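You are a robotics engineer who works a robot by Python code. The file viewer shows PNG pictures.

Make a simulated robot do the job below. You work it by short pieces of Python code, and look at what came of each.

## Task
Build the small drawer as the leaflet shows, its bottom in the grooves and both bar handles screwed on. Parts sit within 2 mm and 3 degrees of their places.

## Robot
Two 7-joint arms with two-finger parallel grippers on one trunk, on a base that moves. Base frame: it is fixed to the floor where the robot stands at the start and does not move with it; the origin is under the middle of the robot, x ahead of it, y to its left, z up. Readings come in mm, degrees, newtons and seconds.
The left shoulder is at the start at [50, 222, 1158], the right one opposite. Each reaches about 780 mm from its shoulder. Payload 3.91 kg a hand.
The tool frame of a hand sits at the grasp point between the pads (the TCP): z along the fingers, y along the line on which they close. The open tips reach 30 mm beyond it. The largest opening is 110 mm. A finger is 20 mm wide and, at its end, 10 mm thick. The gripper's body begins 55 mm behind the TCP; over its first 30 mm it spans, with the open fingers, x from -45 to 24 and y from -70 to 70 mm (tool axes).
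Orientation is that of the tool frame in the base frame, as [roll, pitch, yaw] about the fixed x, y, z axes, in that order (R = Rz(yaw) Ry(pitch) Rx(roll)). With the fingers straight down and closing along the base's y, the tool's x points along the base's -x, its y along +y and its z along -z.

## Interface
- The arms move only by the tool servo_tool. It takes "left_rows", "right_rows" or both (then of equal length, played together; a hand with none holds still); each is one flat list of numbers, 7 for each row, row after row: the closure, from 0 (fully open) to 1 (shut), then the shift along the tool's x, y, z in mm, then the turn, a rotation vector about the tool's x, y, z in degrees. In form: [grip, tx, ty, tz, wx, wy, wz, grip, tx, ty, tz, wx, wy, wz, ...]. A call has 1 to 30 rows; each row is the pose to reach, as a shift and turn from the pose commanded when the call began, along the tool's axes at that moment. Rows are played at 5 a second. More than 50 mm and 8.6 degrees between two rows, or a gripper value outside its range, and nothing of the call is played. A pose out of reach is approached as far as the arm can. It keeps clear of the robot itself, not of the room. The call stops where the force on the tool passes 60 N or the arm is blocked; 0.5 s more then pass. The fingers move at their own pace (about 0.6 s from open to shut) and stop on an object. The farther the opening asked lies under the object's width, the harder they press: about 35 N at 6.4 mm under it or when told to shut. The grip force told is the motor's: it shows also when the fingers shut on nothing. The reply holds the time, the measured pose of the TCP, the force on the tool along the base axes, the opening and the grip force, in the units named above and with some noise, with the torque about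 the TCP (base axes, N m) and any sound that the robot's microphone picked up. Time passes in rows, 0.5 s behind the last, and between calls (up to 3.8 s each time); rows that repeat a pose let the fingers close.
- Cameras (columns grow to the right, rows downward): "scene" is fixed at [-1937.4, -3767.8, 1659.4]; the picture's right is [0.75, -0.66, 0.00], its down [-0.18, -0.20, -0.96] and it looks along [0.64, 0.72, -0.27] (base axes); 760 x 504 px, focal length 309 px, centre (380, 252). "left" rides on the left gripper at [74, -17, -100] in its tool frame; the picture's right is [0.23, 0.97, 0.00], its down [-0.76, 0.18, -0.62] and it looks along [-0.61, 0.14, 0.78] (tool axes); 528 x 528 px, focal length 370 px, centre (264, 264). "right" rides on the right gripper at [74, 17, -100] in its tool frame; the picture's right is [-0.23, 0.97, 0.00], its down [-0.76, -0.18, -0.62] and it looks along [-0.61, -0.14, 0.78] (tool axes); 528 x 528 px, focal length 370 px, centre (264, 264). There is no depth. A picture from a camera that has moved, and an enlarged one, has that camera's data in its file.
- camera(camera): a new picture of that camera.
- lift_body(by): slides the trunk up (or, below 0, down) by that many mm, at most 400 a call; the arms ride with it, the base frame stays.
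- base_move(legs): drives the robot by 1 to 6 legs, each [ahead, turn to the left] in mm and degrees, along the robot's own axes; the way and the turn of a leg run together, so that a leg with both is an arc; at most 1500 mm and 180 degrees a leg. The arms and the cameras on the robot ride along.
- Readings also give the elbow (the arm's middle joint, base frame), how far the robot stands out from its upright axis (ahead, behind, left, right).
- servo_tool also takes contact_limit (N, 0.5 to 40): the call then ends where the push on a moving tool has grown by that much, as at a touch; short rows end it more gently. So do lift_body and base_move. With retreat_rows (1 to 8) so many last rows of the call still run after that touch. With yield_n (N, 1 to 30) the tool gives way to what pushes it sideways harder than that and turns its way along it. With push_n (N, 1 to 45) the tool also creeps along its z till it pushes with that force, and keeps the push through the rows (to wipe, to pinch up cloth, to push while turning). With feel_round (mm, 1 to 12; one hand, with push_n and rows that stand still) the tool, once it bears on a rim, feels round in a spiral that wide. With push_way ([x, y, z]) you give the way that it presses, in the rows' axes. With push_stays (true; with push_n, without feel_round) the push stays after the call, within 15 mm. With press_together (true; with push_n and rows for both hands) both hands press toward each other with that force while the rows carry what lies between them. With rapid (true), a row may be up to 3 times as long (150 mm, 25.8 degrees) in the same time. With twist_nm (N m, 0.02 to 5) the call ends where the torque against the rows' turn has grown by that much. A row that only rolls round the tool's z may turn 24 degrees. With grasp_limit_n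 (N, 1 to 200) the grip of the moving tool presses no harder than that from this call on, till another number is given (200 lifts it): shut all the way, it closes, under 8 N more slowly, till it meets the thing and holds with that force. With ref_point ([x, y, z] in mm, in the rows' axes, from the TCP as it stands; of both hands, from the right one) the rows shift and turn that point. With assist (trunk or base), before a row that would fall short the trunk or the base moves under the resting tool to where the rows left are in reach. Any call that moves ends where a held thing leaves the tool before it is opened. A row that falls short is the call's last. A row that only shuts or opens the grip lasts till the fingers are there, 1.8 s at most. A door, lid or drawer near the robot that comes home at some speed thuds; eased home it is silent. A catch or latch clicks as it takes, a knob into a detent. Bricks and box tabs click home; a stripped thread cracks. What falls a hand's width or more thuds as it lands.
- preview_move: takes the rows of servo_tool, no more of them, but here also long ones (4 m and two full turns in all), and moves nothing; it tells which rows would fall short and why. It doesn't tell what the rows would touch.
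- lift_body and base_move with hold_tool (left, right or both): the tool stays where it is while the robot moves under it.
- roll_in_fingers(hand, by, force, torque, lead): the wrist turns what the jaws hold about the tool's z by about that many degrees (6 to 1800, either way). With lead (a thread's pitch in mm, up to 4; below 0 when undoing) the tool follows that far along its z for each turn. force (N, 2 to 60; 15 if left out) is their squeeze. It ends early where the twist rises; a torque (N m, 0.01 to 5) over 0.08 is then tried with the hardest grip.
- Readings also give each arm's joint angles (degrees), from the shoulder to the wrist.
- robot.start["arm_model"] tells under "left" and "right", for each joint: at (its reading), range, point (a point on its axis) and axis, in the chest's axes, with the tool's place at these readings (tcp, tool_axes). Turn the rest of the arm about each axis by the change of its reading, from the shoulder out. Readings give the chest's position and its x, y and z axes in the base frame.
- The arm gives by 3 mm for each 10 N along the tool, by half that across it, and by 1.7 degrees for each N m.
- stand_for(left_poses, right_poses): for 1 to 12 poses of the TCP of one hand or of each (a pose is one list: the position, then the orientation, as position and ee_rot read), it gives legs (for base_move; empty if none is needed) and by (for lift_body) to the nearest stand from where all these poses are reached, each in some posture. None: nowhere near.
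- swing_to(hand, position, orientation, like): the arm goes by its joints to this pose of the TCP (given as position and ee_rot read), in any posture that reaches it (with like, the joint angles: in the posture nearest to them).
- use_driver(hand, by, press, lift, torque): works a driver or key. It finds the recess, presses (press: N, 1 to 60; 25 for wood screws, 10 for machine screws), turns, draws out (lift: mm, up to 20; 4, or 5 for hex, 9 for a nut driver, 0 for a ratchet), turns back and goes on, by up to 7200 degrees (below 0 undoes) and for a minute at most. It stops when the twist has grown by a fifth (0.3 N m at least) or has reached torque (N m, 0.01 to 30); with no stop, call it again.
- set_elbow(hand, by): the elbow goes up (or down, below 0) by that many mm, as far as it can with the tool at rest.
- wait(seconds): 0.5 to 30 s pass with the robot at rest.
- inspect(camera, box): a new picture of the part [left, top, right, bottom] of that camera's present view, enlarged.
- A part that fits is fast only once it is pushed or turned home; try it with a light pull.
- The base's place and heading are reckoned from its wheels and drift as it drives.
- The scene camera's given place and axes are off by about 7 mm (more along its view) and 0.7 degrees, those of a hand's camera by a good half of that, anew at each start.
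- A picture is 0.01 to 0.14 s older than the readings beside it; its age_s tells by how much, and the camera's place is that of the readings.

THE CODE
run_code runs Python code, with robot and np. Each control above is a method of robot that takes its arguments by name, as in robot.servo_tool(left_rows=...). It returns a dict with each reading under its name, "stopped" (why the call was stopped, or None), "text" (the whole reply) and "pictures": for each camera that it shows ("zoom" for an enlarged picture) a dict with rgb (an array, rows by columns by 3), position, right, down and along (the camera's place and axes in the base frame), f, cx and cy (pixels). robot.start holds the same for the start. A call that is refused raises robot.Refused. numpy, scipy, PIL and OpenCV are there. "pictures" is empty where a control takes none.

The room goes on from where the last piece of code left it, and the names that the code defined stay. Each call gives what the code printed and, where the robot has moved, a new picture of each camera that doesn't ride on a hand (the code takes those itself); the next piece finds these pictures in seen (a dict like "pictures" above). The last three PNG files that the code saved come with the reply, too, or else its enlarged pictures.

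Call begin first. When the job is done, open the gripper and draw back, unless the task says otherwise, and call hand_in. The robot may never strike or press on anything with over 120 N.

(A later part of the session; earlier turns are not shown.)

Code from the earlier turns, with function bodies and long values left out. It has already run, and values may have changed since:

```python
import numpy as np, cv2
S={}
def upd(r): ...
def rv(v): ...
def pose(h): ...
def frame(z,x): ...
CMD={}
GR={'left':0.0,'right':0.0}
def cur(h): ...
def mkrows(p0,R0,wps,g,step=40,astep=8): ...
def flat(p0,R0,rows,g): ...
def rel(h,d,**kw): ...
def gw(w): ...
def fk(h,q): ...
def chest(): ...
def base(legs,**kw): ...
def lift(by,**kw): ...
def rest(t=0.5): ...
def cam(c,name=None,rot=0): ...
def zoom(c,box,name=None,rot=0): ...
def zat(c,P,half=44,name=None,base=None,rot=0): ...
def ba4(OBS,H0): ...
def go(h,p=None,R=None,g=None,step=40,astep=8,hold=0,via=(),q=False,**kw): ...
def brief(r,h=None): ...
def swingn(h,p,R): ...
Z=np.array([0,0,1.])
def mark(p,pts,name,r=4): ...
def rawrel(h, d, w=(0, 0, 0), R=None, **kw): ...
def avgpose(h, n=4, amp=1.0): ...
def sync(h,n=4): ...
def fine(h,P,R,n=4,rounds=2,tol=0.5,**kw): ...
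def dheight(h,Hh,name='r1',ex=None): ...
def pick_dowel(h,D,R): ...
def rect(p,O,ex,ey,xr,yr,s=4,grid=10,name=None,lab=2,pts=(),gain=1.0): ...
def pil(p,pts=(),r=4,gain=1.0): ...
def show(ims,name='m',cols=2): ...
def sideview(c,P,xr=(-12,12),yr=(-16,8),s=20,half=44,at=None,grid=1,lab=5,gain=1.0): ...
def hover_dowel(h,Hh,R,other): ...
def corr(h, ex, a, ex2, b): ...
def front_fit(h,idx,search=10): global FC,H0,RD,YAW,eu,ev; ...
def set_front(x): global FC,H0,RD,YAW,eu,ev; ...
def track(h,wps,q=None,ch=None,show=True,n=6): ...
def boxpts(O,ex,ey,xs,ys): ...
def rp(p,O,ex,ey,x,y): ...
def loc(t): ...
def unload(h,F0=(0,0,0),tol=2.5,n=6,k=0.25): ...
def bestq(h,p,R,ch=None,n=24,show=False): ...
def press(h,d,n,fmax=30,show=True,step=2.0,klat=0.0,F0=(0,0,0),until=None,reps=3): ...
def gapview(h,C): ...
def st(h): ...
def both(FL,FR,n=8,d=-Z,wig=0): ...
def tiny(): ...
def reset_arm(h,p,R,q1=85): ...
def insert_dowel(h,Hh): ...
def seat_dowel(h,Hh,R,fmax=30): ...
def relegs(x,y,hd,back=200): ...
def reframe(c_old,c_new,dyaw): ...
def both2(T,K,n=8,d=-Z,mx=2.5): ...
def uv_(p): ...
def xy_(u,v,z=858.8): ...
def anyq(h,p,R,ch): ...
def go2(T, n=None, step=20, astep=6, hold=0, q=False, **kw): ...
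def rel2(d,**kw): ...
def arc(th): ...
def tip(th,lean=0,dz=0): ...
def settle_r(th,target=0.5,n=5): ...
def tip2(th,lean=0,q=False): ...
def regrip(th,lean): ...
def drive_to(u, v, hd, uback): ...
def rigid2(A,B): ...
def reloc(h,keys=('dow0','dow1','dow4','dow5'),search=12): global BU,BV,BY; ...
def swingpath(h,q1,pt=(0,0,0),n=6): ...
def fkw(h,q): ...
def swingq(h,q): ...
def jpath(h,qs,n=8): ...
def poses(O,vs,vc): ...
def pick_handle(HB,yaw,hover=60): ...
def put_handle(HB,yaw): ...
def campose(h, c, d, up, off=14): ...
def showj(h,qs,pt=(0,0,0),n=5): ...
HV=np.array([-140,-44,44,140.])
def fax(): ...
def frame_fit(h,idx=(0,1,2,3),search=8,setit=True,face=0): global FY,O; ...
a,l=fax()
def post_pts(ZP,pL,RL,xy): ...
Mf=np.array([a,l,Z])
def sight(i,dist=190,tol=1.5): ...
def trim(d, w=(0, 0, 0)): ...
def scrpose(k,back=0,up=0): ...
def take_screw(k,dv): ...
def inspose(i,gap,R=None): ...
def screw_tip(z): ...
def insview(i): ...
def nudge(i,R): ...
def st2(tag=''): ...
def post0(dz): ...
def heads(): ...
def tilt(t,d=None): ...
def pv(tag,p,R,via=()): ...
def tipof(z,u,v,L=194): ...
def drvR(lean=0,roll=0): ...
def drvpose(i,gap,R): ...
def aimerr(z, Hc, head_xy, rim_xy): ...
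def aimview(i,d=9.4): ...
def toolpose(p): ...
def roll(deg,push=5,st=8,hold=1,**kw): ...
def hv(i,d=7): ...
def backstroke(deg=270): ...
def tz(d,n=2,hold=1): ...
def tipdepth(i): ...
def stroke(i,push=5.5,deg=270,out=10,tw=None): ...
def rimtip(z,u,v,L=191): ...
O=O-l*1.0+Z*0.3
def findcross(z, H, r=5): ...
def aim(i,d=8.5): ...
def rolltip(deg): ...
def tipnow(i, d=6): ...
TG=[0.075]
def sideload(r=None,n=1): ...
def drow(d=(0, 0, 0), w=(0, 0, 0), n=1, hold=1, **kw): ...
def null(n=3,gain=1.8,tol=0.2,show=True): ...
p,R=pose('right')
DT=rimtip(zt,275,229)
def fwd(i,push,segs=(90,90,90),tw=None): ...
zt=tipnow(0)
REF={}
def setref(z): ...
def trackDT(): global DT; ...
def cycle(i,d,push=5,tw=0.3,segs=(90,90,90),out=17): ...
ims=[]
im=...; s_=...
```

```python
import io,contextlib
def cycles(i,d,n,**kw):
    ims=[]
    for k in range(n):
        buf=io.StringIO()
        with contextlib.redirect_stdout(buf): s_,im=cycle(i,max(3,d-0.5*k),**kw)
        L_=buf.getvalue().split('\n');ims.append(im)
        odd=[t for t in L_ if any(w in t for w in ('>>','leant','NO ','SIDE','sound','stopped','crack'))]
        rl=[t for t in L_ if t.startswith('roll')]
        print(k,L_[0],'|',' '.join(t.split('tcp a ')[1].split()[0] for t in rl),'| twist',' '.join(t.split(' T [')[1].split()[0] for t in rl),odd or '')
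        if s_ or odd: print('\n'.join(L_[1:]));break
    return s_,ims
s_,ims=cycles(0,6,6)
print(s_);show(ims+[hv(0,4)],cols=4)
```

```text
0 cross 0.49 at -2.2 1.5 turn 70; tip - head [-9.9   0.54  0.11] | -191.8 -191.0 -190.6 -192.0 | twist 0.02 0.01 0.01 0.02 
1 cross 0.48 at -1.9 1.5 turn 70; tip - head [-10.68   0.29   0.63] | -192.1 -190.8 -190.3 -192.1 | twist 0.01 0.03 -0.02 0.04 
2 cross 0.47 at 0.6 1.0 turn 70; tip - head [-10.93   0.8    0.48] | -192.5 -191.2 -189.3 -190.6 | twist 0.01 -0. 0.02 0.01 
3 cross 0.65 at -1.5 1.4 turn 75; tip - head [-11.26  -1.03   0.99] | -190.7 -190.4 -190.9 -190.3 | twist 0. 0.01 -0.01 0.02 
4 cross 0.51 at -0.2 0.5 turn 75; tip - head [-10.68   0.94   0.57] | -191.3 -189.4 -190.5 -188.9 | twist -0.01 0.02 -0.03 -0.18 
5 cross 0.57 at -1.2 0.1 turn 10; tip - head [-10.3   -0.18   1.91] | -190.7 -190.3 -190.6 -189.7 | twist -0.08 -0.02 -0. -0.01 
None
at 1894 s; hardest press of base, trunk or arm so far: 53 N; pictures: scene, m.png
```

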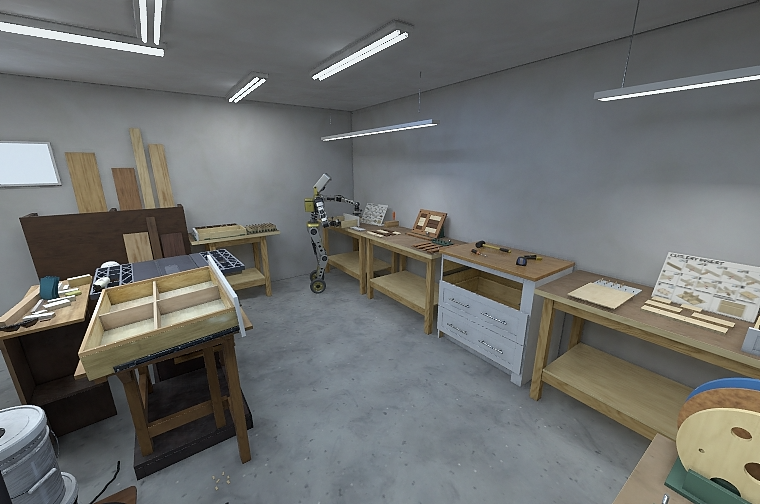

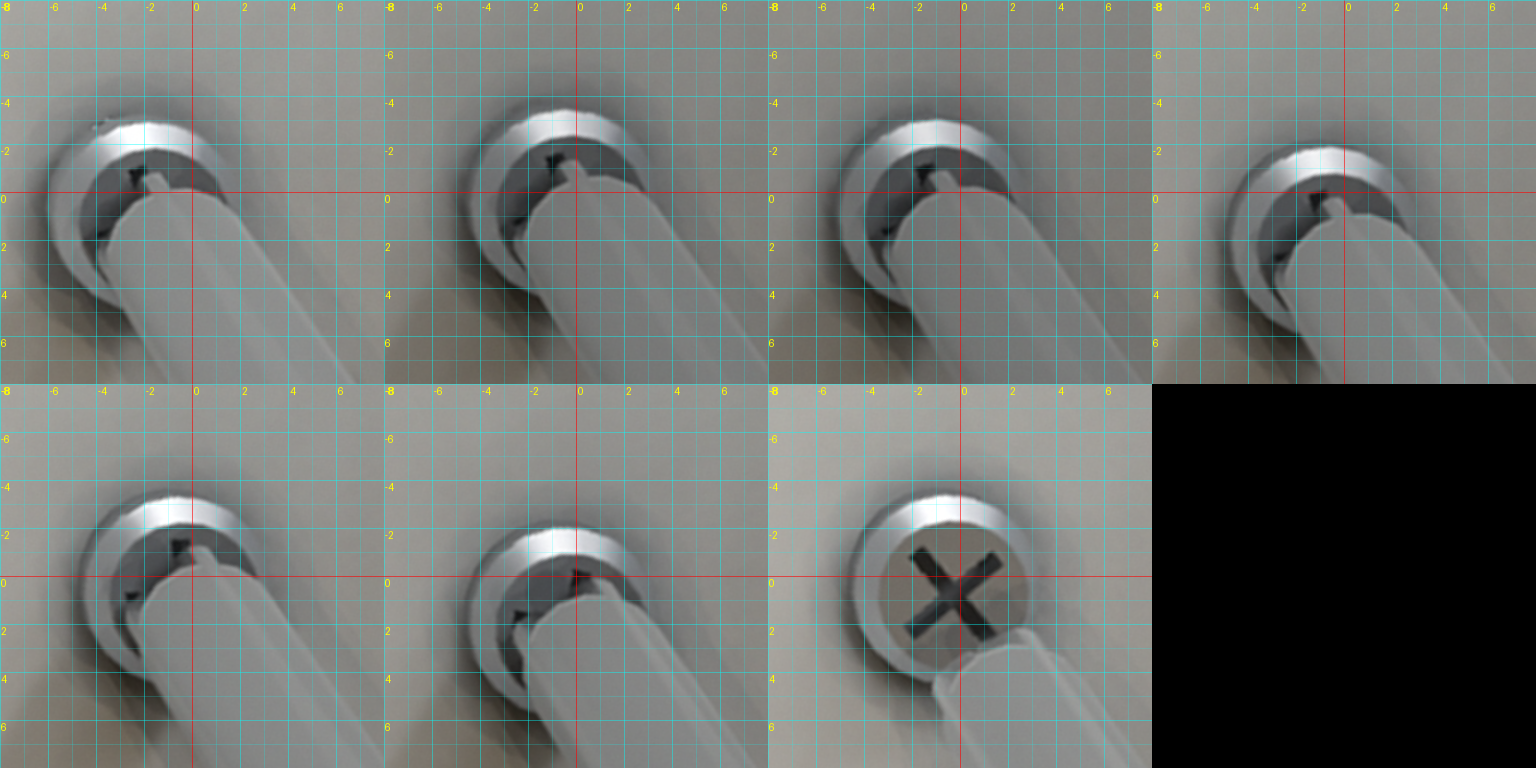

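```python
zl=zat('left',O+l*HV[0]+a*19,60);print(S['left_force'],S['left_torque'],S['left_position'],S['left_ee_rot'],S['right_joint angles'],S['chest position'])
for lean,up in ((0,0),(-3,0),(-3,2)):
  for gap in (22,14):
    out=[]
    for rl in (-45,45,135,225):
        R=frame(rv(-Z*lean)@rv(l*up)@a,Z)
        via=[(drvpose(0,24,drvR(3,-45))+l*20,drvR(3,-45))]+[(drvpose(1,gap,R@rv([0,0,k])),R@rv([0,0,k])) for k in (-45,45,135,225) if k<=rl]
    p0,R0=cur('right');r=robot.preview_move(right_rows=flat(p0,R0,mkrows(p0,R0,via,1,60,45),1.0));print(lean,up,gap,r['text'][:200])
show([pil(zl,gain=1.3),cam('left')])
```

```text
[1.9, -1.1, -0.6] [-0.03, -0.06, 0.14] [630.1, -352.0, 950.2] [178.5, 0.2, -95.9] [13.0, 36.4, -81.9, 117.4, -75.7, -63.0, -128.4] [91.4, -169.8, 1219.4]
0 0 22 right hand would fall short: row 2, 3, 4, 5, 6, 7, 8, 9 (row 2: the arm would meet the robot's body; short by 6.0 mm and 0.0 degrees; the last pose is in reach with the trunk moved by -200.0 mm; with 
0 0 14 right hand would fall short: row 3, 4, 5, 6, 7, 8, 9 (row 3: the arm would meet the robot's body; short by 21.0 mm and 1.0 degrees; the last pose is in reach with the trunk moved by -150.0 mm; with as
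-3 0 22 right hand would fall short: row 2, 3, 4, 5, 6, 7, 8 (row 2: the arm would meet the robot's body; short by 19.0 mm and 2.0 degrees; no clear posture reaches the last pose from here; it does with the b
-3 0 14 right hand would fall short: row 6 (row 6: the arm would meet the robot's body; short by 3.0 mm and 268.0 degrees; the last pose is in reach with the trunk moved by -150.0 mm; with assist the robot lo
-3 2 22 right hand would fall short: row 2, 3, 4, 5, 6, 7, 8 (row 2: the arm would meet the robot's body; short by 18.0 mm and 2.0 degrees; the last pose is in reach with the trunk moved by -150.0 mm; with as
-3 2 14 right hand would fall short: row 6 (row 6: the arm would meet the robot's body; short by 3.0 mm and 270.0 degrees; the last pose is in reach with the trunk moved by -100.0 mm; with assist the robot lo
at 1894 s; hardest press of base, trunk or arm so far: 53 N; pictures: scene, m.png
```

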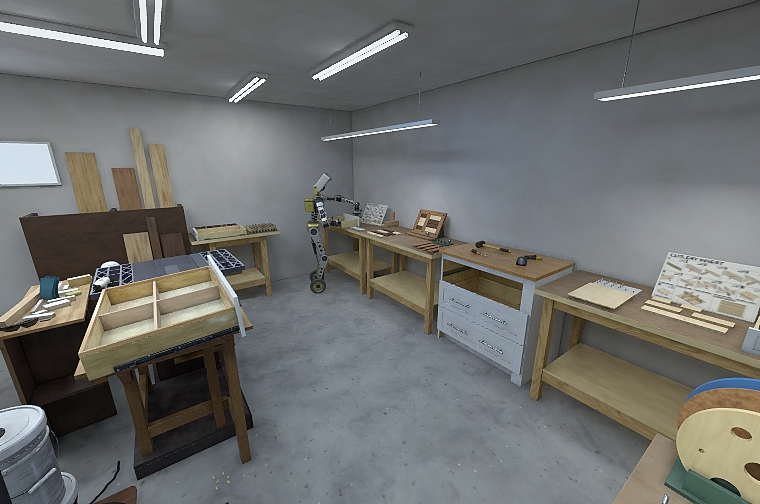

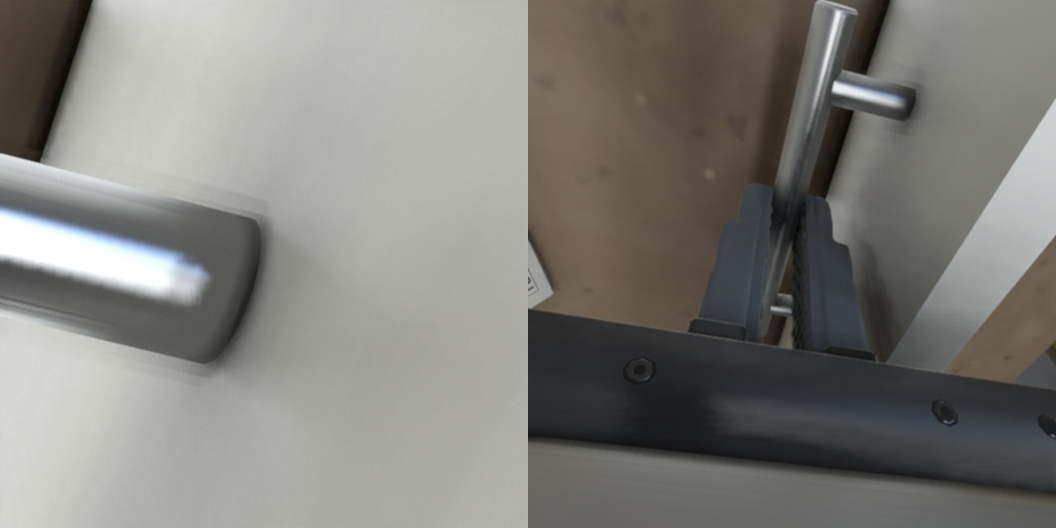

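```python
go('right',drvpose(0,24,drvR(3,-45))+l*15,drvR(3,-45),q=True,step=8)
r=rest(1);print(r['left_mean force'],r['left_torque'],r['stands out'],r['left_elbow'])
PL0=sync_=None
r=lift(-60,hold_tool='both');r=rest(1);print(r['left_mean force'],r['left_torque'],r['stands out'],r['left_elbow'],r['right_elbow'],r['left_joint angles'])
show([zoom('scene',[280,165,410,295]),cam('left')])
```

```text
[1.77, -0.22, 0.03] [-0.01, -0.05, 0.15] [633.0, 293.0, 331.0, 436.0] [515.4, -99.2, 1208.1]
L [630.1, -352.0, 950.2] [178.4, 0.3, -95.8] F [-0.2, -1.3, -0.1] T [0.08, -0.03, 0.17] w 11.1 g 35.2
R [363.0, -351.6, 921.8] [89.7, -45.2, 80.8] F [-0.4, -0.1, -1.4] T [0.01, 0.08, -0.02] w 26.9 g 28.2
chest [89.0, -169.6, 1161.3] [-400.0, 82.0]
[-0.07, -0.1, -0.52] [-0.03, -0.01, 0.14] [633.0, 293.0, 337.0, 442.0] [518.8, -94.6, 1176.2] [14.1, -557.0, 915.1] [94.7, 12.2, -105.0, 56.1, -76.8, 82.0, -26.2]
at 1899 s; hardest press of base, trunk or arm so far: 53 N; pictures: scene, m.png
```

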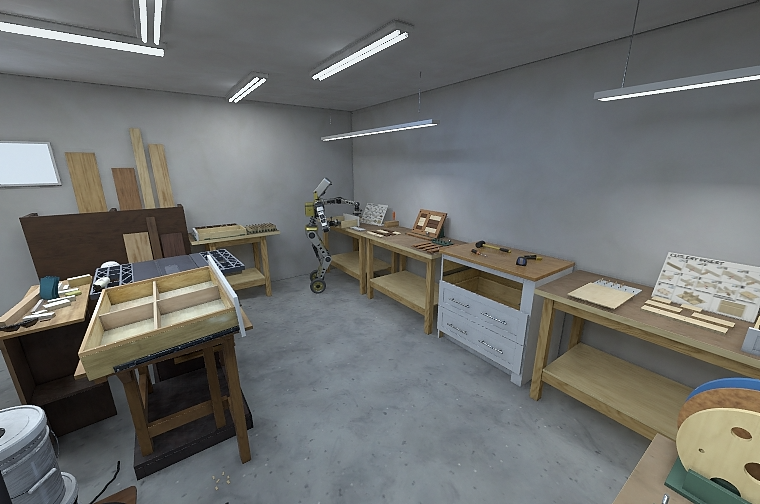

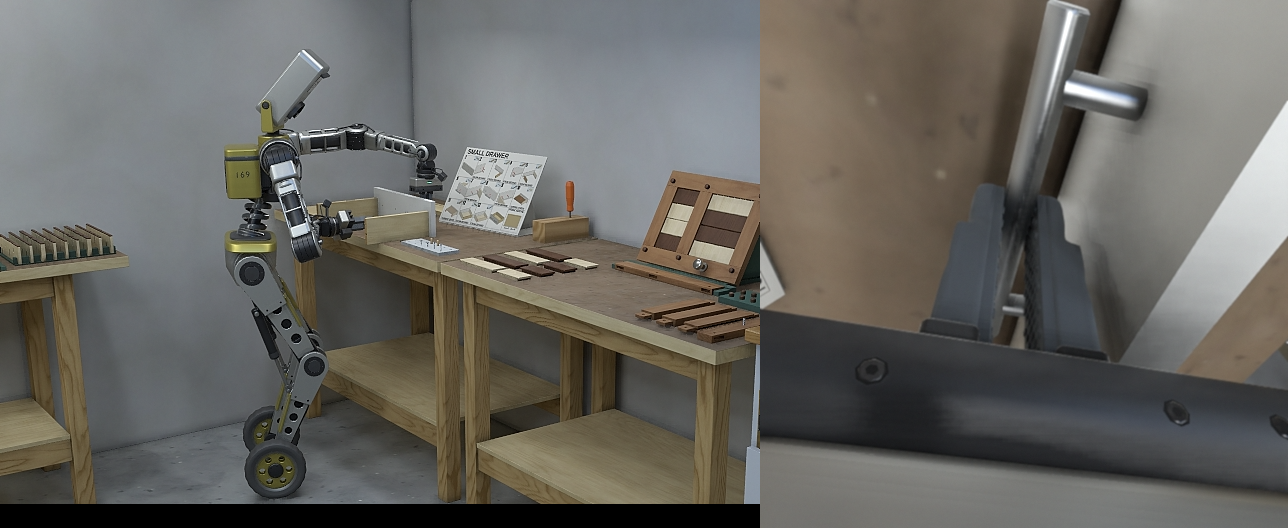

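```python
r=rest(1);brief(r,'right');print(GR)
zt=tipnow(0);zn3=zoom('right',[200,170,330,300]);show([zt,zn3,cam('right')],cols=3)
```

```text
R [363.4, -350.0, 921.1] [89.8, -45.2, 80.8] F [-0.1, 0.1, 0.0] T [0.06, 0.04, 0.01] w 26.9 g 28.4
{'left': 1.0, 'right': 1.0}
at 1900 s; hardest press of base, trunk or arm so far: 53 N; pictures: scene, m.png
```

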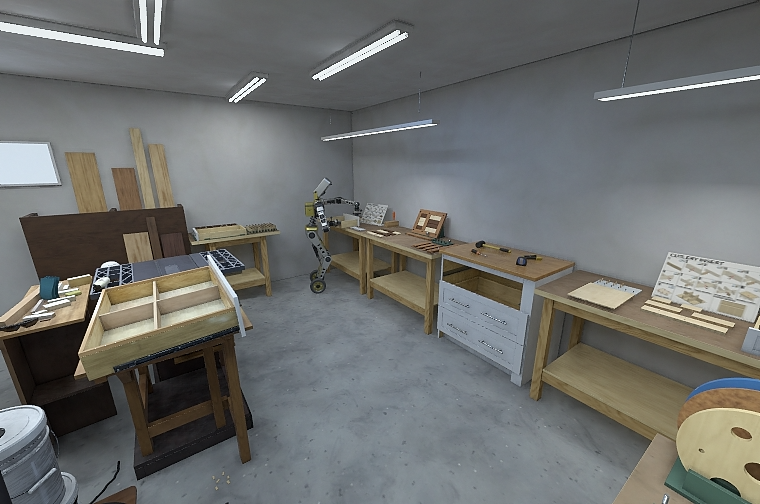

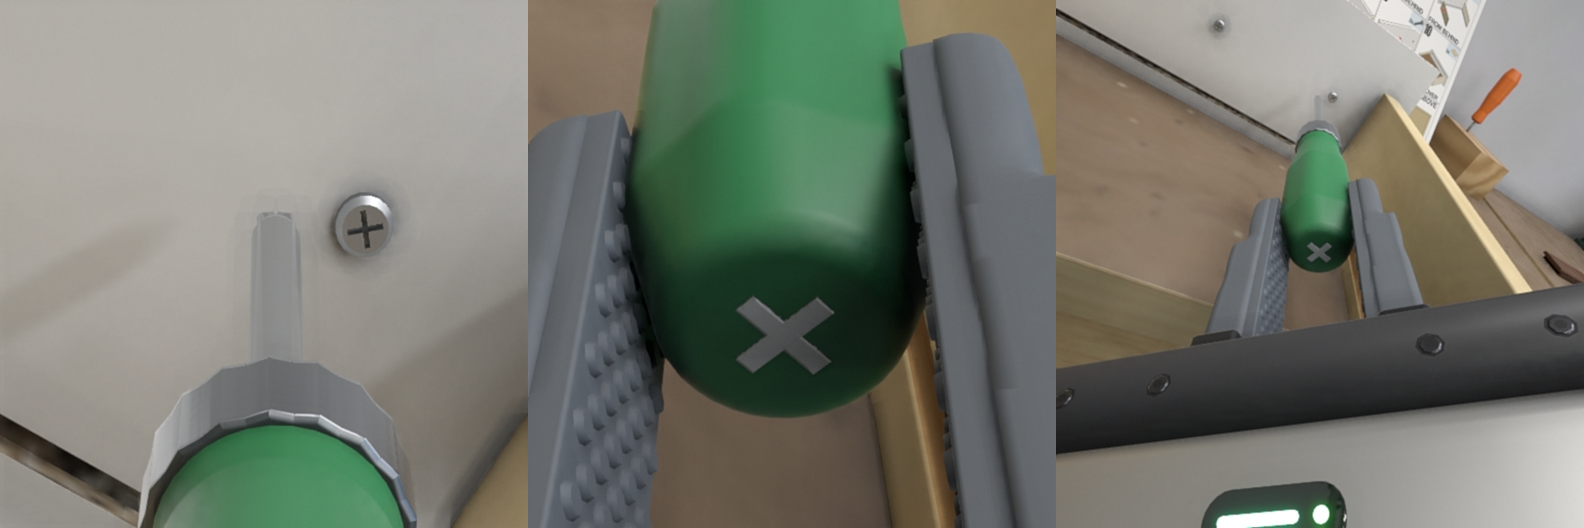

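```python
r=go('right',g=gw(17),hold=3);r=go('right',g=1.0,hold=3)
r=lift(-70,hold_tool='both');r=rest(1);print(r['left_mean force'],r['left_torque'],r['stands out'],r['left_elbow'],r['right_elbow'],r['left_joint angles'])
zt=tipnow(0)
show([zoom('scene',[280,165,410,295]),zt])
for lean,up in ((0,0),):
  for gap in (22,14):
    R=drvR(0)
    via=[(drvpose(1,gap,R@rv([0,0,k])),R@rv([0,0,k])) for k in (-45,45,135)]
    p0,R0=cur('right');r=robot.preview_move(right_rows=flat(p0,R0,mkrows(p0,R0,via,1,60,45),1.0));print(lean,up,gap,r['text'][:300])
```

```text
R [363.3, -350.0, 921.1] [89.8, -45.2, 80.8] F [0.0, 0.2, -1.2] T [0.02, 0.05, 0.01] w 26.9 g 28.7
R [363.4, -350.0, 921.1] [89.8, -45.2, 80.8] F [-0.4, 0.6, -0.3] T [0.01, 0.01, 0.02] w 26.9 g 28.6
L [630.2, -352.0, 950.3] [178.4, 0.3, -95.8] F [-0.5, -0.6, -1.7] T [0.01, 0.03, 0.11] w 11.1 g 34.6
R [363.1, -351.7, 922.0] [89.8, -45.2, 80.8] F [-0.2, -0.6, -1.4] T [0.05, 0.11, 0.01] w 26.9 g 28.1
chest [89.9, -170.6, 1088.9] [-330.0, 152.0]
[-0.25, 0.49, -0.99] [0.06, -0.03, 0.11] [633.0, 293.0, 335.0, 433.0] [513.3, -91.9, 1141.1] [32.6, -555.4, 841.1] [101.4, 12.1, -102.2, 55.2, -74.0, 89.4, -26.7]
0 0 22 right hand would fall short: row 2, 3, 4, 5, 6 (row 2: the arm would meet the robot's body; short by 36.0 mm and 2.0 degrees; the last pose is in reach with the trunk moved by -50.0 mm; with assist the robot looks for a place from which the rows are in reach)
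0 0 14 right hand would fall short: row 2, 3, 4, 5, 6 (row 2: the arm would meet the robot's body; short by 12.0 mm and 0.0 degrees; the last pose is in reach with the trunk moved by -50.0 mm; with assist the robot looks for a place from which the rows are in reach)
at 1905 s; hardest press of base, trunk or arm so far: 53 N; pictures: scene, m.png
```

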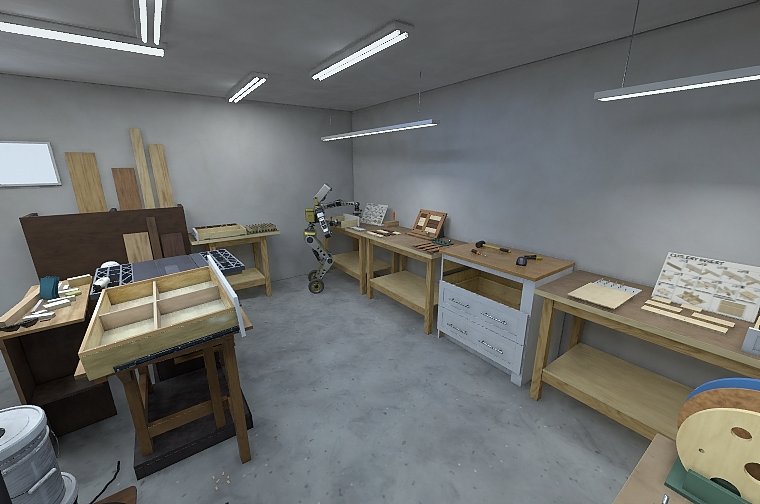

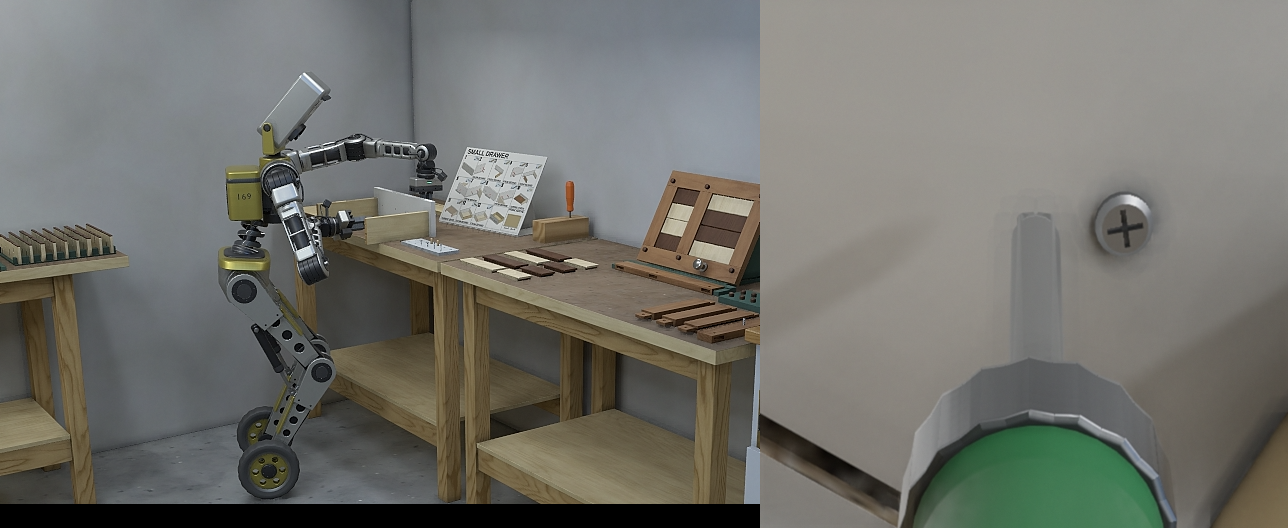

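```python
r=lift(-75,hold_tool='both');r=rest(1);print(r['left_mean force'],r['left_torque'],r['stands out'],r['left_elbow'],r['right_elbow'],r['left_joint angles'],r['right_joint angles'])
r=go('right',g=1.0,hold=5,grasp_limit_n=45)
zt=tipnow(0)
show([zoom('scene',[280,165,410,295]),zt])
for lean,up in ((0,0),(-2,0)):
  for gap in (24,14):
    R=drvR(lean)
    via=[(drvpose(1,gap,R@rv([0,0,k])),R@rv([0,0,k])) for k in (-45,45,135)]
    p0,R0=cur('right');r=robot.preview_move(right_rows=flat(p0,R0,mkrows(p0,R0,via,1,60,45),1.0));print(lean,up,gap,r['text'][:300])
```

```text
L [630.2, -351.9, 950.2] [178.4, 0.2, -95.8] F [-0.1, 0.4, -0.7] T [0.0, 0.03, 0.13] w 11.1 g 34.8
R [362.9, -350.3, 921.3] [89.8, -45.2, 80.8] F [0.2, 0.7, 0.0] T [0.0, 0.04, 0.01] w 26.9 g 28.5
   >> right hand out of reach, approached as far as the arm can: row 1
chest [90.2, -169.1, 1077.0] [-316.0, 166.0]
[-0.1, -0.03, -0.47] [0.02, 0.01, 0.15] [633.0, 293.0, 334.0, 430.0] [509.3, -91.6, 1136.8] [35.7, -558.5, 829.0] [102.6, 11.8, -102.2, 54.5, -73.1, 90.4, -27.0] [17.1, 32.9, -77.5, 143.1, -57.1, -72.1, -158.1]
R [362.9, -350.1, 920.7] [89.8, -45.2, 80.8] F [-0.4, 0.1, -0.1] T [0.01, 0.03, 0.02] w 26.9 g 28.2
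0 0 24 right hand would fall short: row 2, 3, 4, 5, 6 (row 2: the arm would meet the robot's body; short by 32.0 mm and 1.0 degrees; the last pose is in reach with the trunk moved by -50.0 mm; with assist the robot looks for a place from which the rows are in reach)
0 0 14 every row is in reach
-2 0 24 right hand would fall short: row 2, 3, 4, 5, 6 (row 2: the arm would meet the robot's body; short by 17.0 mm and 1.0 degrees; no clear posture reaches the last pose from here; it does with the base -100.0 mm ahead and 0.0 to the left; it does with the tool turned by [1.0, 11.0, -11.0] degrees about 
-2 0 14 every row is in reach
at 1908 s; hardest press of base, trunk or arm so far: 53 N; pictures: scene, m.png
```

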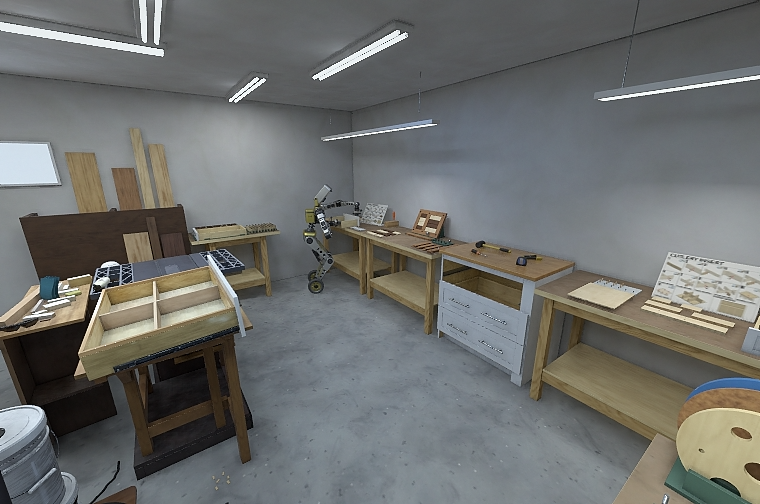

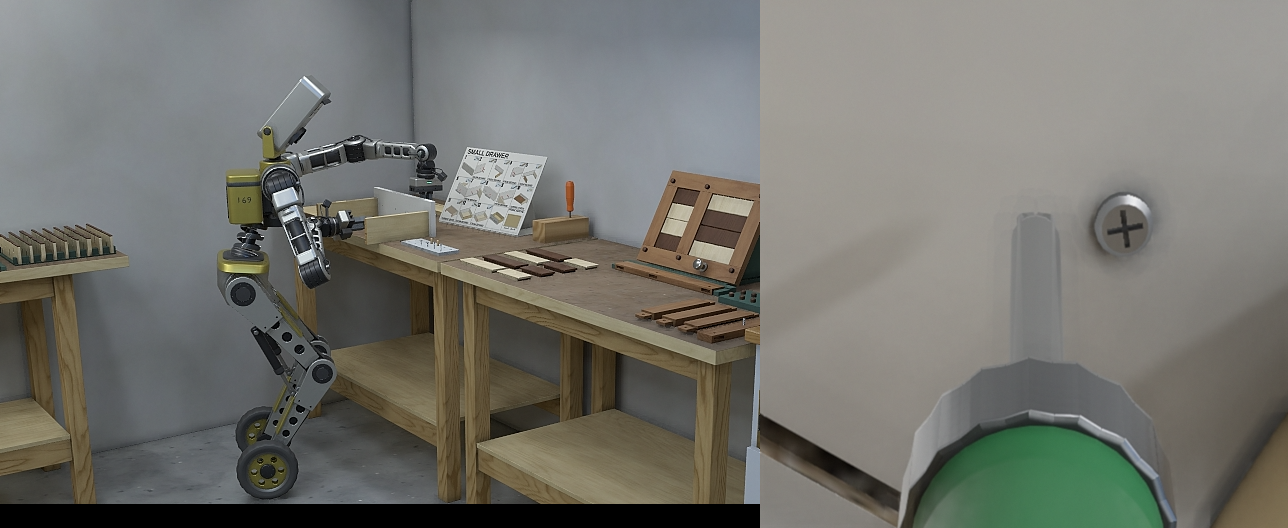

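```python
r=base([[-28,0]],hold_tool='both');r=rest(1);print(r['left_mean force'],r['left_torque'],r['left_joint angles'],r['right_joint angles'])
zt=tipnow(0)
show([cam('left'),zt])
for lean,up in ((0,0),):
  for gap in (26,14):
    R=drvR(lean)
    via=[(drvpose(1,gap,R@rv([0,0,k])),R@rv([0,0,k])) for k in (-45,45,135)]
    p0,R0=cur('right');r=robot.preview_move(right_rows=flat(p0,R0,mkrows(p0,R0,via,1,60,45),1.0));print(lean,up,gap,r['text'][:300])
```

```text
L [630.2, -352.0, 950.1] [178.4, 0.2, -95.9] F [0.3, 2.8, -0.5] T [0.02, 0.14, 0.14] w 11.1 g 34.9
R [363.3, -350.0, 920.3] [89.8, -45.2, 80.8] F [-0.4, -0.4, -1.0] T [0.02, 0.07, -0.02] w 26.9 g 28.1
base [62.6, -156.1, -27.3] [65.2, -156.9, 1075.7] [661.0, 293.0, 297.0, 433.0]
[-0.36, 1.66, -0.1] [0.02, 0.07, 0.11] [100.7, 5.0, -102.2, 38.9, -73.5, 92.5, -35.3] [20.4, 33.0, -74.0, 140.3, -51.6, -69.8, -156.8]
0 0 26 every row is in reach
0 0 14 every row is in reach
at 1910 s; hardest press of base, trunk or arm so far: 53 N; pictures: scene, m.png
```

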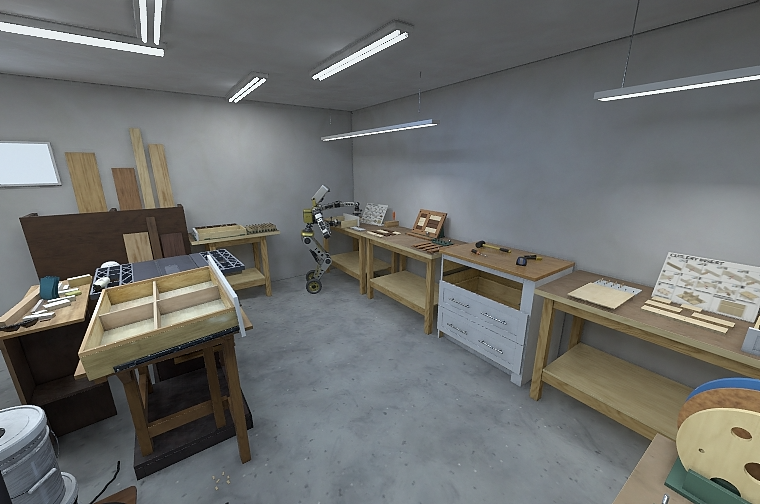

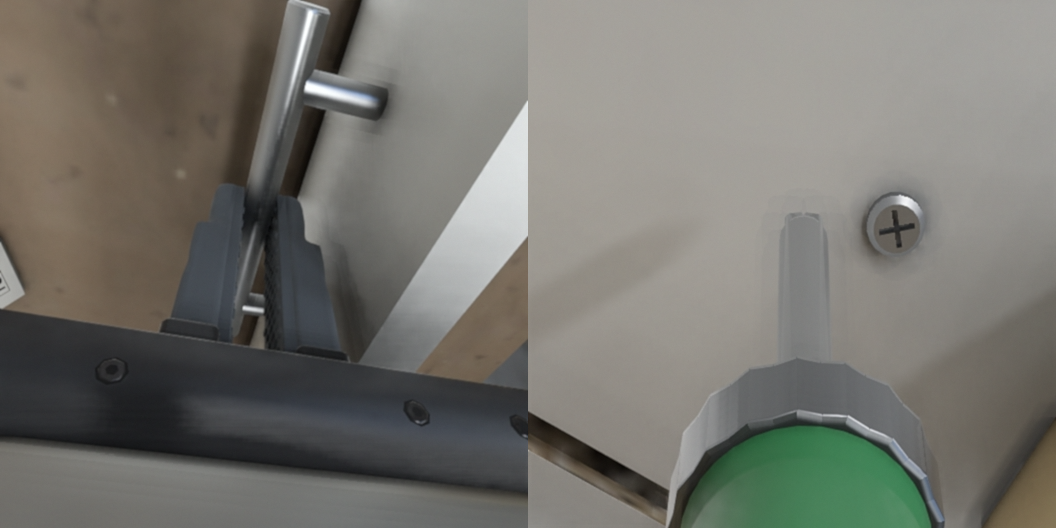

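```python
DT=rimtip(zt,275,215);print(DT);setref(zt)
rel('left',l*0.3,q=True)
R=drvR(0,-45)
go('right',drvpose(1,23,R),R,q=True,step=15,hold=1)
e,im,q_,th=aim(1,9.4);print(S['right_joint angles'],S['left_force'],S['left_torque'])
show([im,cam('right')])
```

```text
[  3.44   0.23 191.  ]
cross 0.75 at -0.5 1.5 turn 0; tip - head [-14.9   -2.27  -0.52]
[20.0, 19.4, -79.6, 135.1, -54.8, -73.1, -163.4] [-1.0, -0.3, -0.5] [0.02, 0.04, 0.12]
at 1912 s; hardest press of base, trunk or arm so far: 53 N; pictures: scene, m.png
```

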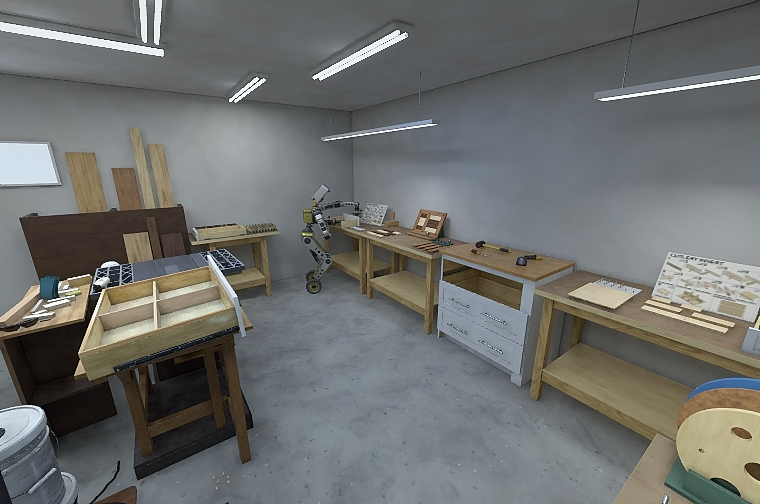

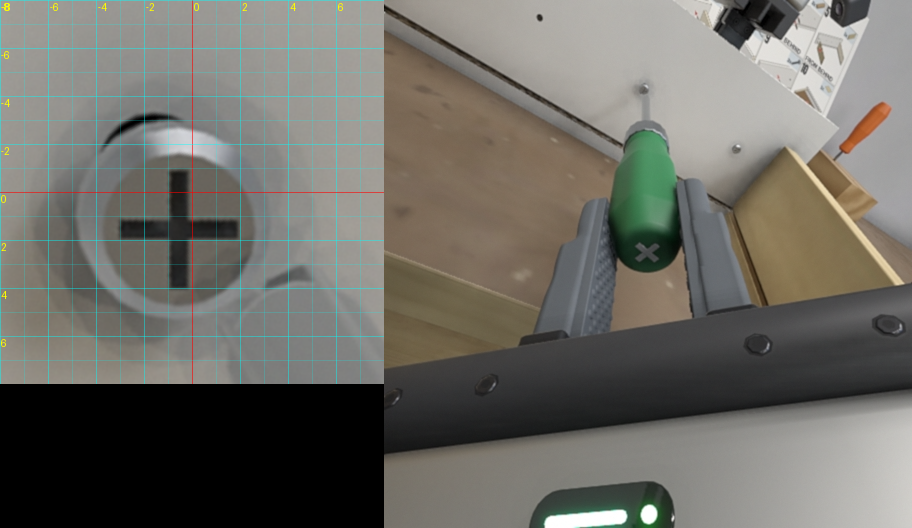

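```python
def cycle(i,d,push=5,tw=0.3,segs=(90,90,90),out=17,back=None):
    m=trackDT();e,im,q_,th=aim(i,d);print('  DT',DT.round(1),m)
    if q_<0.35 or np.hypot(e[1],e[2])>2.8: print('NO AIM');return 'aim',im
    drow(-e[1]*l-e[2]*Z+a*(-e[0]-1.0),n=3)
    r=roll(0.01,push=push,hold=6);F,t_=sideload(r,1)
    if np.linalg.norm(F)>1.0: print('SIDE',F);return 'side',hv(i)
    if np.linalg.norm(F)>0.3: drow(F*0.9,hold=0)
    im=hv(i,d-2)
    r=fwd(i,push,segs,tw)
    if r['stopped']: return 'tight',im
    null(1,gain=1.0,show=False)
    tz(-out,4);backstroke(back or sum(segs));return None,im
rel('right',l*2.2+Z*0.5,q=True);rolltip(75)
s_,im=cycle(1,9.4,segs=(70,70,65),back=270);ims=[im]
if not s_:
    s_,im=cycle(1,9.2);ims.append(im)
show(ims+[hv(1,8)],cols=4)
```

```text
cross 0.42 at -1.7 0.5 turn 0; tip - head [-14.35   0.04   1.64]
  DT [  3.6  -0.5 191. ] (0.971666693687439, -3, 0)
roll    0 q7  -93 tcp a -198.4 F [-4.5  0.2 -1.1] T [ 0.02 -0.01  0.07] L [ 2.2  0.3 -0.4] [ 0.   -0.03  0.1 ] 
roll   70 q7  -70 tcp a -195.5 F [-1.5  1.  -1.4] T [0.01 0.08 0.21] L [-1.2 -0.   0. ] [-0.   -0.08  0.19] ['the right forearm leant on something, up to 44 N', "stopped in row 6 (right hand): the arm was blocked (forearm on the robot's body); the commanded pose is now the measured one"]
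at 1921 s; hardest press of base, trunk or arm so far: 53 N; pictures: scene, m.png
```

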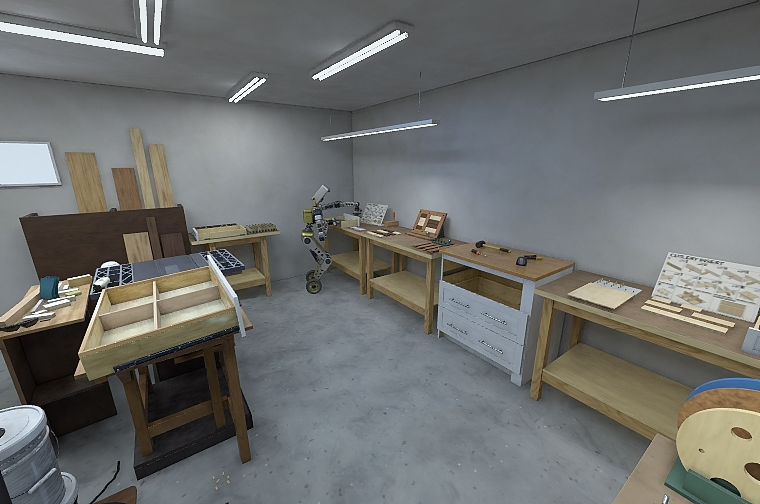

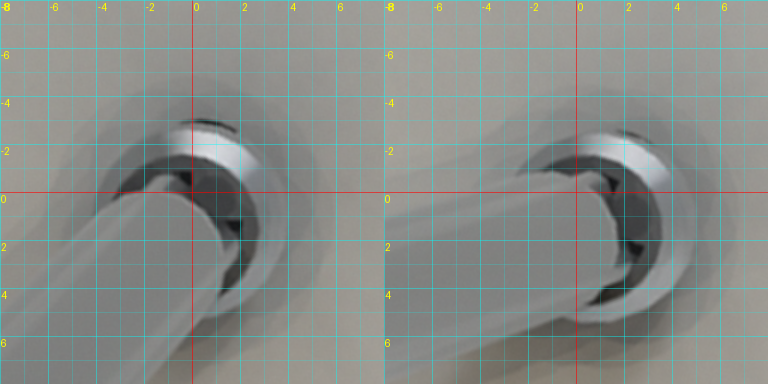

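```python
r=rest(0.5);print(r['text'])
q=np.array(S['right_joint angles']);c,C=chest();p,R,pts,axs=fk('right',q);print('joint points in chest axes',pts.round(0))
show([zoom('scene',[295,185,365,255]),cam('right')])
```

```text
t: 1921.4
left_position: [630.8, -352.7, 949.6]
left_ee_rot: [178.5, 0.2, -95.9]
left_force: [-0.1, 0.0, -1.0]
left_mean force: [0.15, 0.6, -0.45]
left_torque: [-0.03, -0.09, 0.17]
left_gripper_width: 11.1
left_grasp_force: 34.7
left_joint angles: [100.6, 4.8, -102.2, 38.3, -73.5, 92.5, -35.7]
left_elbow: [474.5, -114.1, 1127.1]
right_position: [391.1, -279.4, 924.1]
right_ee_rot: [-89.9, -32.3, -96.5]
right_force: [-1.1, 1.4, -1.1]
right_mean force: [-1.83, 1.27, -1.13]
right_torque: [0.01, 0.09, 0.24]
right_gripper_width: 26.9
right_grasp_force: 28.9
right_joint angles: [7.2, 12.6, -66.9, 132.1, -54.5, -59.7, -70.8]
right_elbow: [24.9, -440.8, 781.5]
the right forearm leant on something, up to 15 N
trunk travel left (down, up): [-318.0, 164.0]
robot x, y, heading: [62.6, -156.1, -27.4]
stands out: [662.0, 293.0, 296.0, 341.0]
chest position: [65.1, -156.9, 1075.5]
chest axes: [[0.8866, -0.4626, 0.0001], [0.4626, 0.8866, -0.0001], [-0.0001, 0.0001, 1.0]]
hardest press of base, trunk or arm so far: 53 N
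stops so far: 4, the hardest at 62 N
joint points in chest axes [[  50. -158.    0.]
 [  50. -222.    0.]
 [  61. -242.  -86.]
 [  95. -269. -291.]
 [ 123. -185. -258.]
 [ 167.  -26. -153.]
 [ 218.   -6. -153.]]
at 1921 s; hardest press of base, trunk or arm so far: 53 N; pictures: scene, m.png
```

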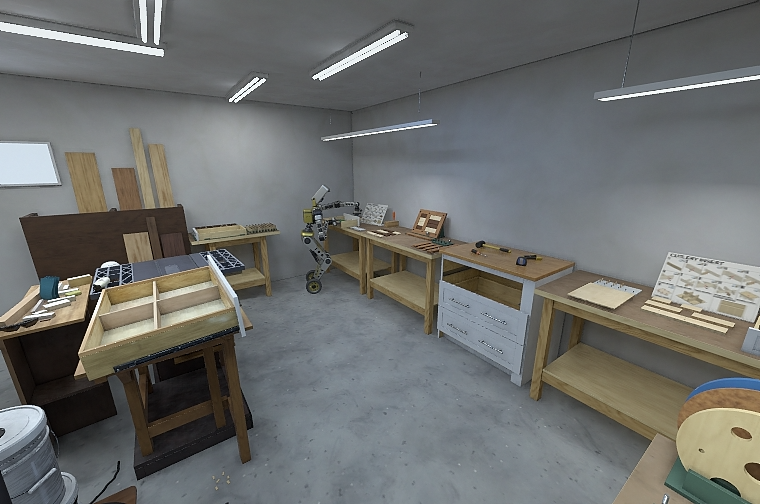

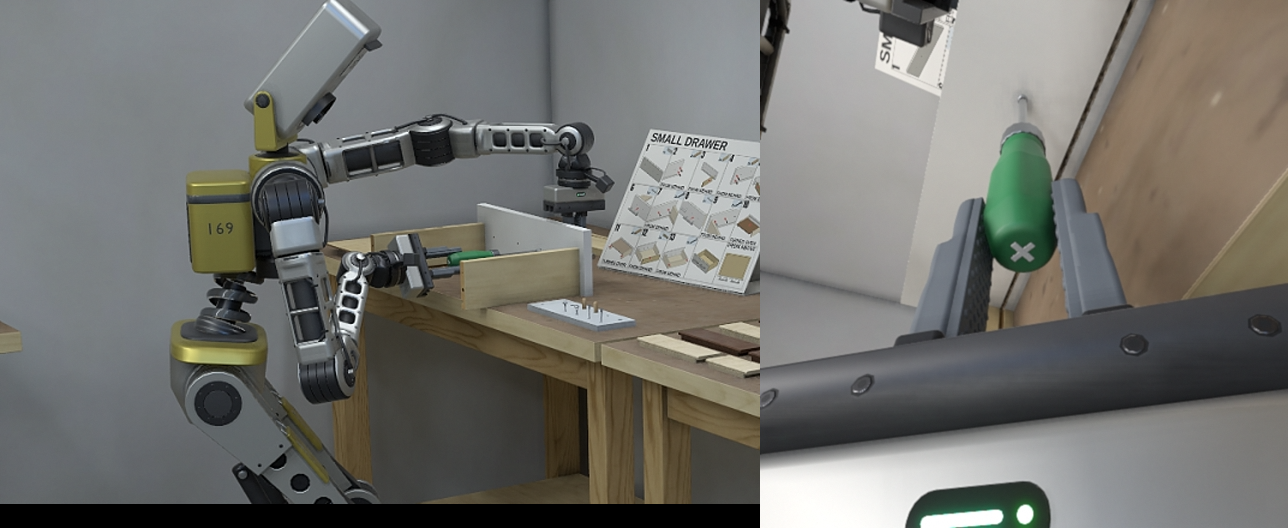

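```python
r=upd(robot.set_elbow(hand='right',by=90));CMD.pop('right',None);brief(r,'right');print(r['right_joint angles'],r['right_elbow'])
r=rest(0.5);brief(r)
q=np.array(S['right_joint angles']);c,C=chest();p,R,pts,axs=fk('right',q);print('joint points in chest axes',pts.round(0))
show([zoom('scene',[295,185,365,255]),hv(1,8)])
```

```text
R [389.8, -277.9, 924.3] [-90.1, -32.1, -96.5] F [-0.5, 1.1, -1.5] T [0.03, 0.05, 0.09] w 26.9 g 28.2
   >> the right forearm leant on something, up to 14 N
[47.6, 17.9, -97.9, 132.1, -44.4, -91.3, -43.8] [162.9, -542.7, 881.8]
L [630.8, -352.7, 949.6] [178.4, 0.2, -95.9] F [-0.4, 0.6, 0.2] T [0.03, -0.07, 0.15] w 11.1 g 34.8
R [389.8, -277.8, 924.2] [-90.1, -32.1, -96.6] F [-1.9, 0.8, -1.2] T [0.02, 0.11, 0.07] w 26.9 g 28.8
joint points in chest axes [[  50. -158.    0.]
 [  50. -222.    0.]
 [ 113. -250.  -57.]
 [ 262. -295. -197.]
 [ 239. -203. -192.]
 [ 167.  -26. -152.]
 [ 218.   -6. -152.]]
at 1924 s; hardest press of base, trunk or arm so far: 53 N; pictures: scene, m.png
```

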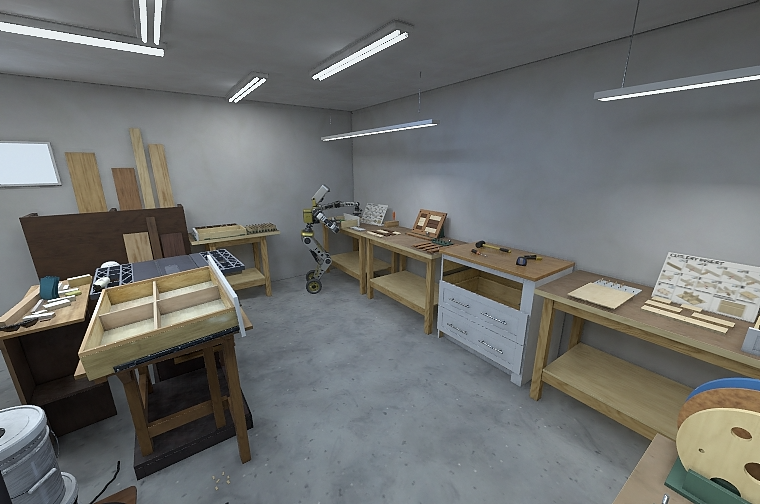

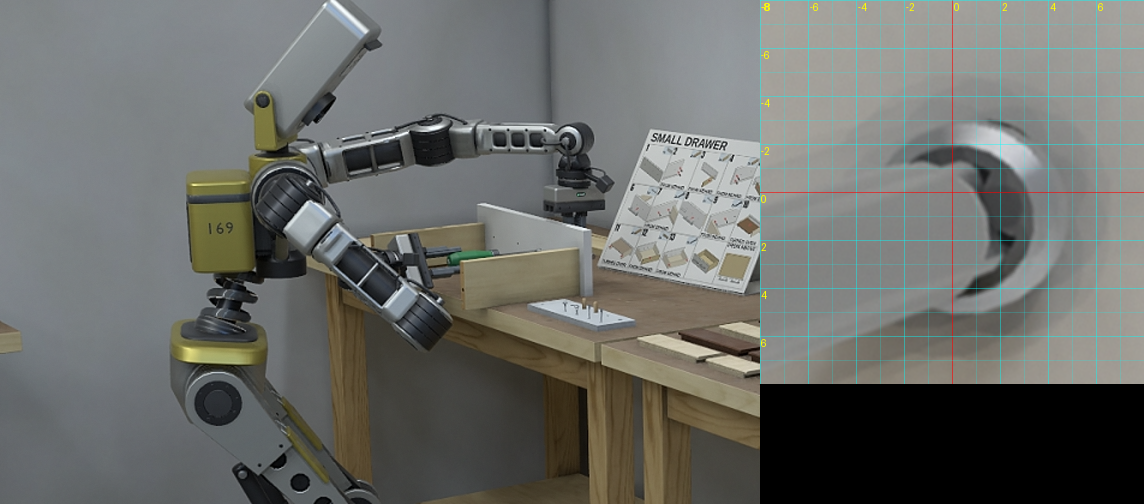

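```python
tz(-8,3)
r=lift(75,hold_tool='both');r=rest(1);print(r['left_mean force'],r['left_torque'],r['left_joint angles'],r['right_joint angles'],r['right_elbow'])
KA=[0.5]
def axial(r=None):
    r=r or rest(0.5);R=pose('right')[1];F=np.array(r.get('right_mean force',r['right_force']))+Z*0.6
    return -F@R[:,2]
def oddlines(r): return [t for t in r['text'].split('\n') if not any(t.startswith(k_) for k_ in ('t:','left_','right_','trunk travel','robot x','stands out','chest ','stops so far','hardest press','left joints allow','right joints allow'))]
def roll(deg,adv=0.0,lat=(0,0,0),st=8,hold=3,**kw):
    n=int(np.ceil(abs(deg)/st));rows=[];lt=pose('right')[1].T@np.array(lat,float)
    for k in list(range(1,n+1))+[n]*hold:
        s=min(1,k/2);rows+=[1.0,float(lt[0]*s),float(lt[1]*s),float(adv*s+deg/360*0.7*k/n),0,0,float(deg*k/n)]
    r=upd(robot.servo_tool(right_rows=rows,ref_point=[float(x) for x in DT],**kw));CMD.pop('right',None);p,R=pose('right');ex=oddlines(r)
    print('roll %4.0f q7 %4.0f'%(deg,r['right_joint angles'][6]),'tcp a %.1f'%(a@(p-O)),'F',(Mf@r['right_force']).round(1),'T',(Mf@r['right_torque']).round(2),'L',(Mf@r['left_force']).round(1),(Mf@r['left_torque']).round(2),ex or '')
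    r['odd']=ex;return r
def seat(push,n=8):
    for k in range(n):
        r=tz(0,1,2) if k==0 else r
        f=axial(r)
        if abs(f-push)<0.8: break
        r=tz(float(np.clip((push-f)*KA[0],-2,2.0)),1,3)
        if oddlines(r): print(oddlines(r));break
    return r
def fwd(i,push,segs=(90,90,90),tw=None,r=None):
    for dg in segs:
        kw={} if tw is None else {'twist_nm':tw}
        F,t_=sideload(r,0 if r else 1);lat=F*0.9 if np.linalg.norm(F)>0.3 else np.zeros(3)
        if np.linalg.norm(lat)>1.5: lat*=1.5/np.linalg.norm(lat)
        r=roll(dg,float(np.clip((push-axial(r))*KA[0],-2,2)),lat,**kw)
        if r['stopped'] or r['odd']: return r
    return r
def cycle(i,d,push=5,tw=0.3,segs=(90,90,90),out=17,back=None):
    m=trackDT();e,im,q_,th=aim(i,d);print('  DT',DT.round(1),m)
    if q_<0.35 or np.hypot(e[1],e[2])>2.8: print('NO AIM');return 'aim',im
    drow(-e[1]*l-e[2]*Z+a*(-e[0]-1.0),n=3)
    r=seat(push);F,t_=sideload(r,1)
    if np.linalg.norm(F)>1.0: print('SIDE',F);return 'side',hv(i)
    im=hv(i,d-2)
    r=fwd(i,push,segs,tw,r)
    if r['stopped'] or r['odd']: return 'stop',im
    null(1,gain=1.0,show=False)
    tz(-out,4);backstroke(back or sum(segs));return None,im
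p,R=pose('right');print('roll now',np.degrees(np.arctan2(-R[:,0]@l,R[2,0])))
for gap in (26,):
    R=drvR(0)
    via=[(drvpose(1,gap,R@rv([0,0,k])),R@rv([0,0,k])) for k in (58,-32,58,148,200)]
    p0,R0=cur('right');r=robot.preview_move(right_rows=flat(p0,R0,mkrows(p0,R0,via,1,60,45),1.0));print(gap,r['text'][:300])
```

```text
L [630.8, -352.6, 949.5] [178.4, 0.1, -95.9] F [0.0, 1.1, 1.1] T [-0.05, 0.01, 0.16] w 11.1 g 35.5
R [380.1, -277.7, 924.2] [-90.0, -32.1, -96.7] F [0.5, -0.9, -1.1] T [0.01, 0.05, 0.03] w 26.9 g 28.5
chest [66.2, -157.8, 1148.9] [-393.0, 89.0]
[-0.26, 0.12, 0.67] [-0.05, -0.06, 0.14] [94.1, 5.8, -104.4, 40.8, -75.5, 85.1, -34.6] [42.5, 19.9, -105.3, 122.9, -54.1, -87.9, -33.4] [137.3, -539.1, 931.8]
roll now 57.89966182931563
26 every row is in reach
at 1927 s; hardest press of base, trunk or arm so far: 53 N; pictures: scene
```

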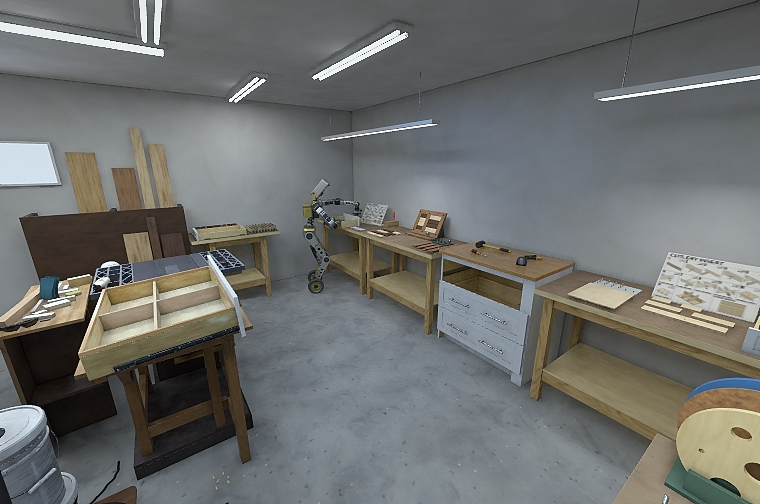

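```python
tz(-9,3);rolltip(-90)
s_,im=cycle(1,9.4);print(s_,S['right_joint angles'],S['right_elbow'])
show([im,hv(1,8)],cols=4)
```

```text
cross 0.77 at -0.3 1.0 turn 25; tip - head [-13.74  -4.62  -0.05]
  DT [  0.3   0.3 191. ] (0.9986262917518616, 3, 12)
NO AIM
aim [53.4, 17.4, -116.7, 124.0, -49.5, -97.4, -115.6] [177.8, -549.0, 970.4]
at 1932 s; hardest press of base, trunk or arm so far: 53 N; pictures: scene, m.png
```

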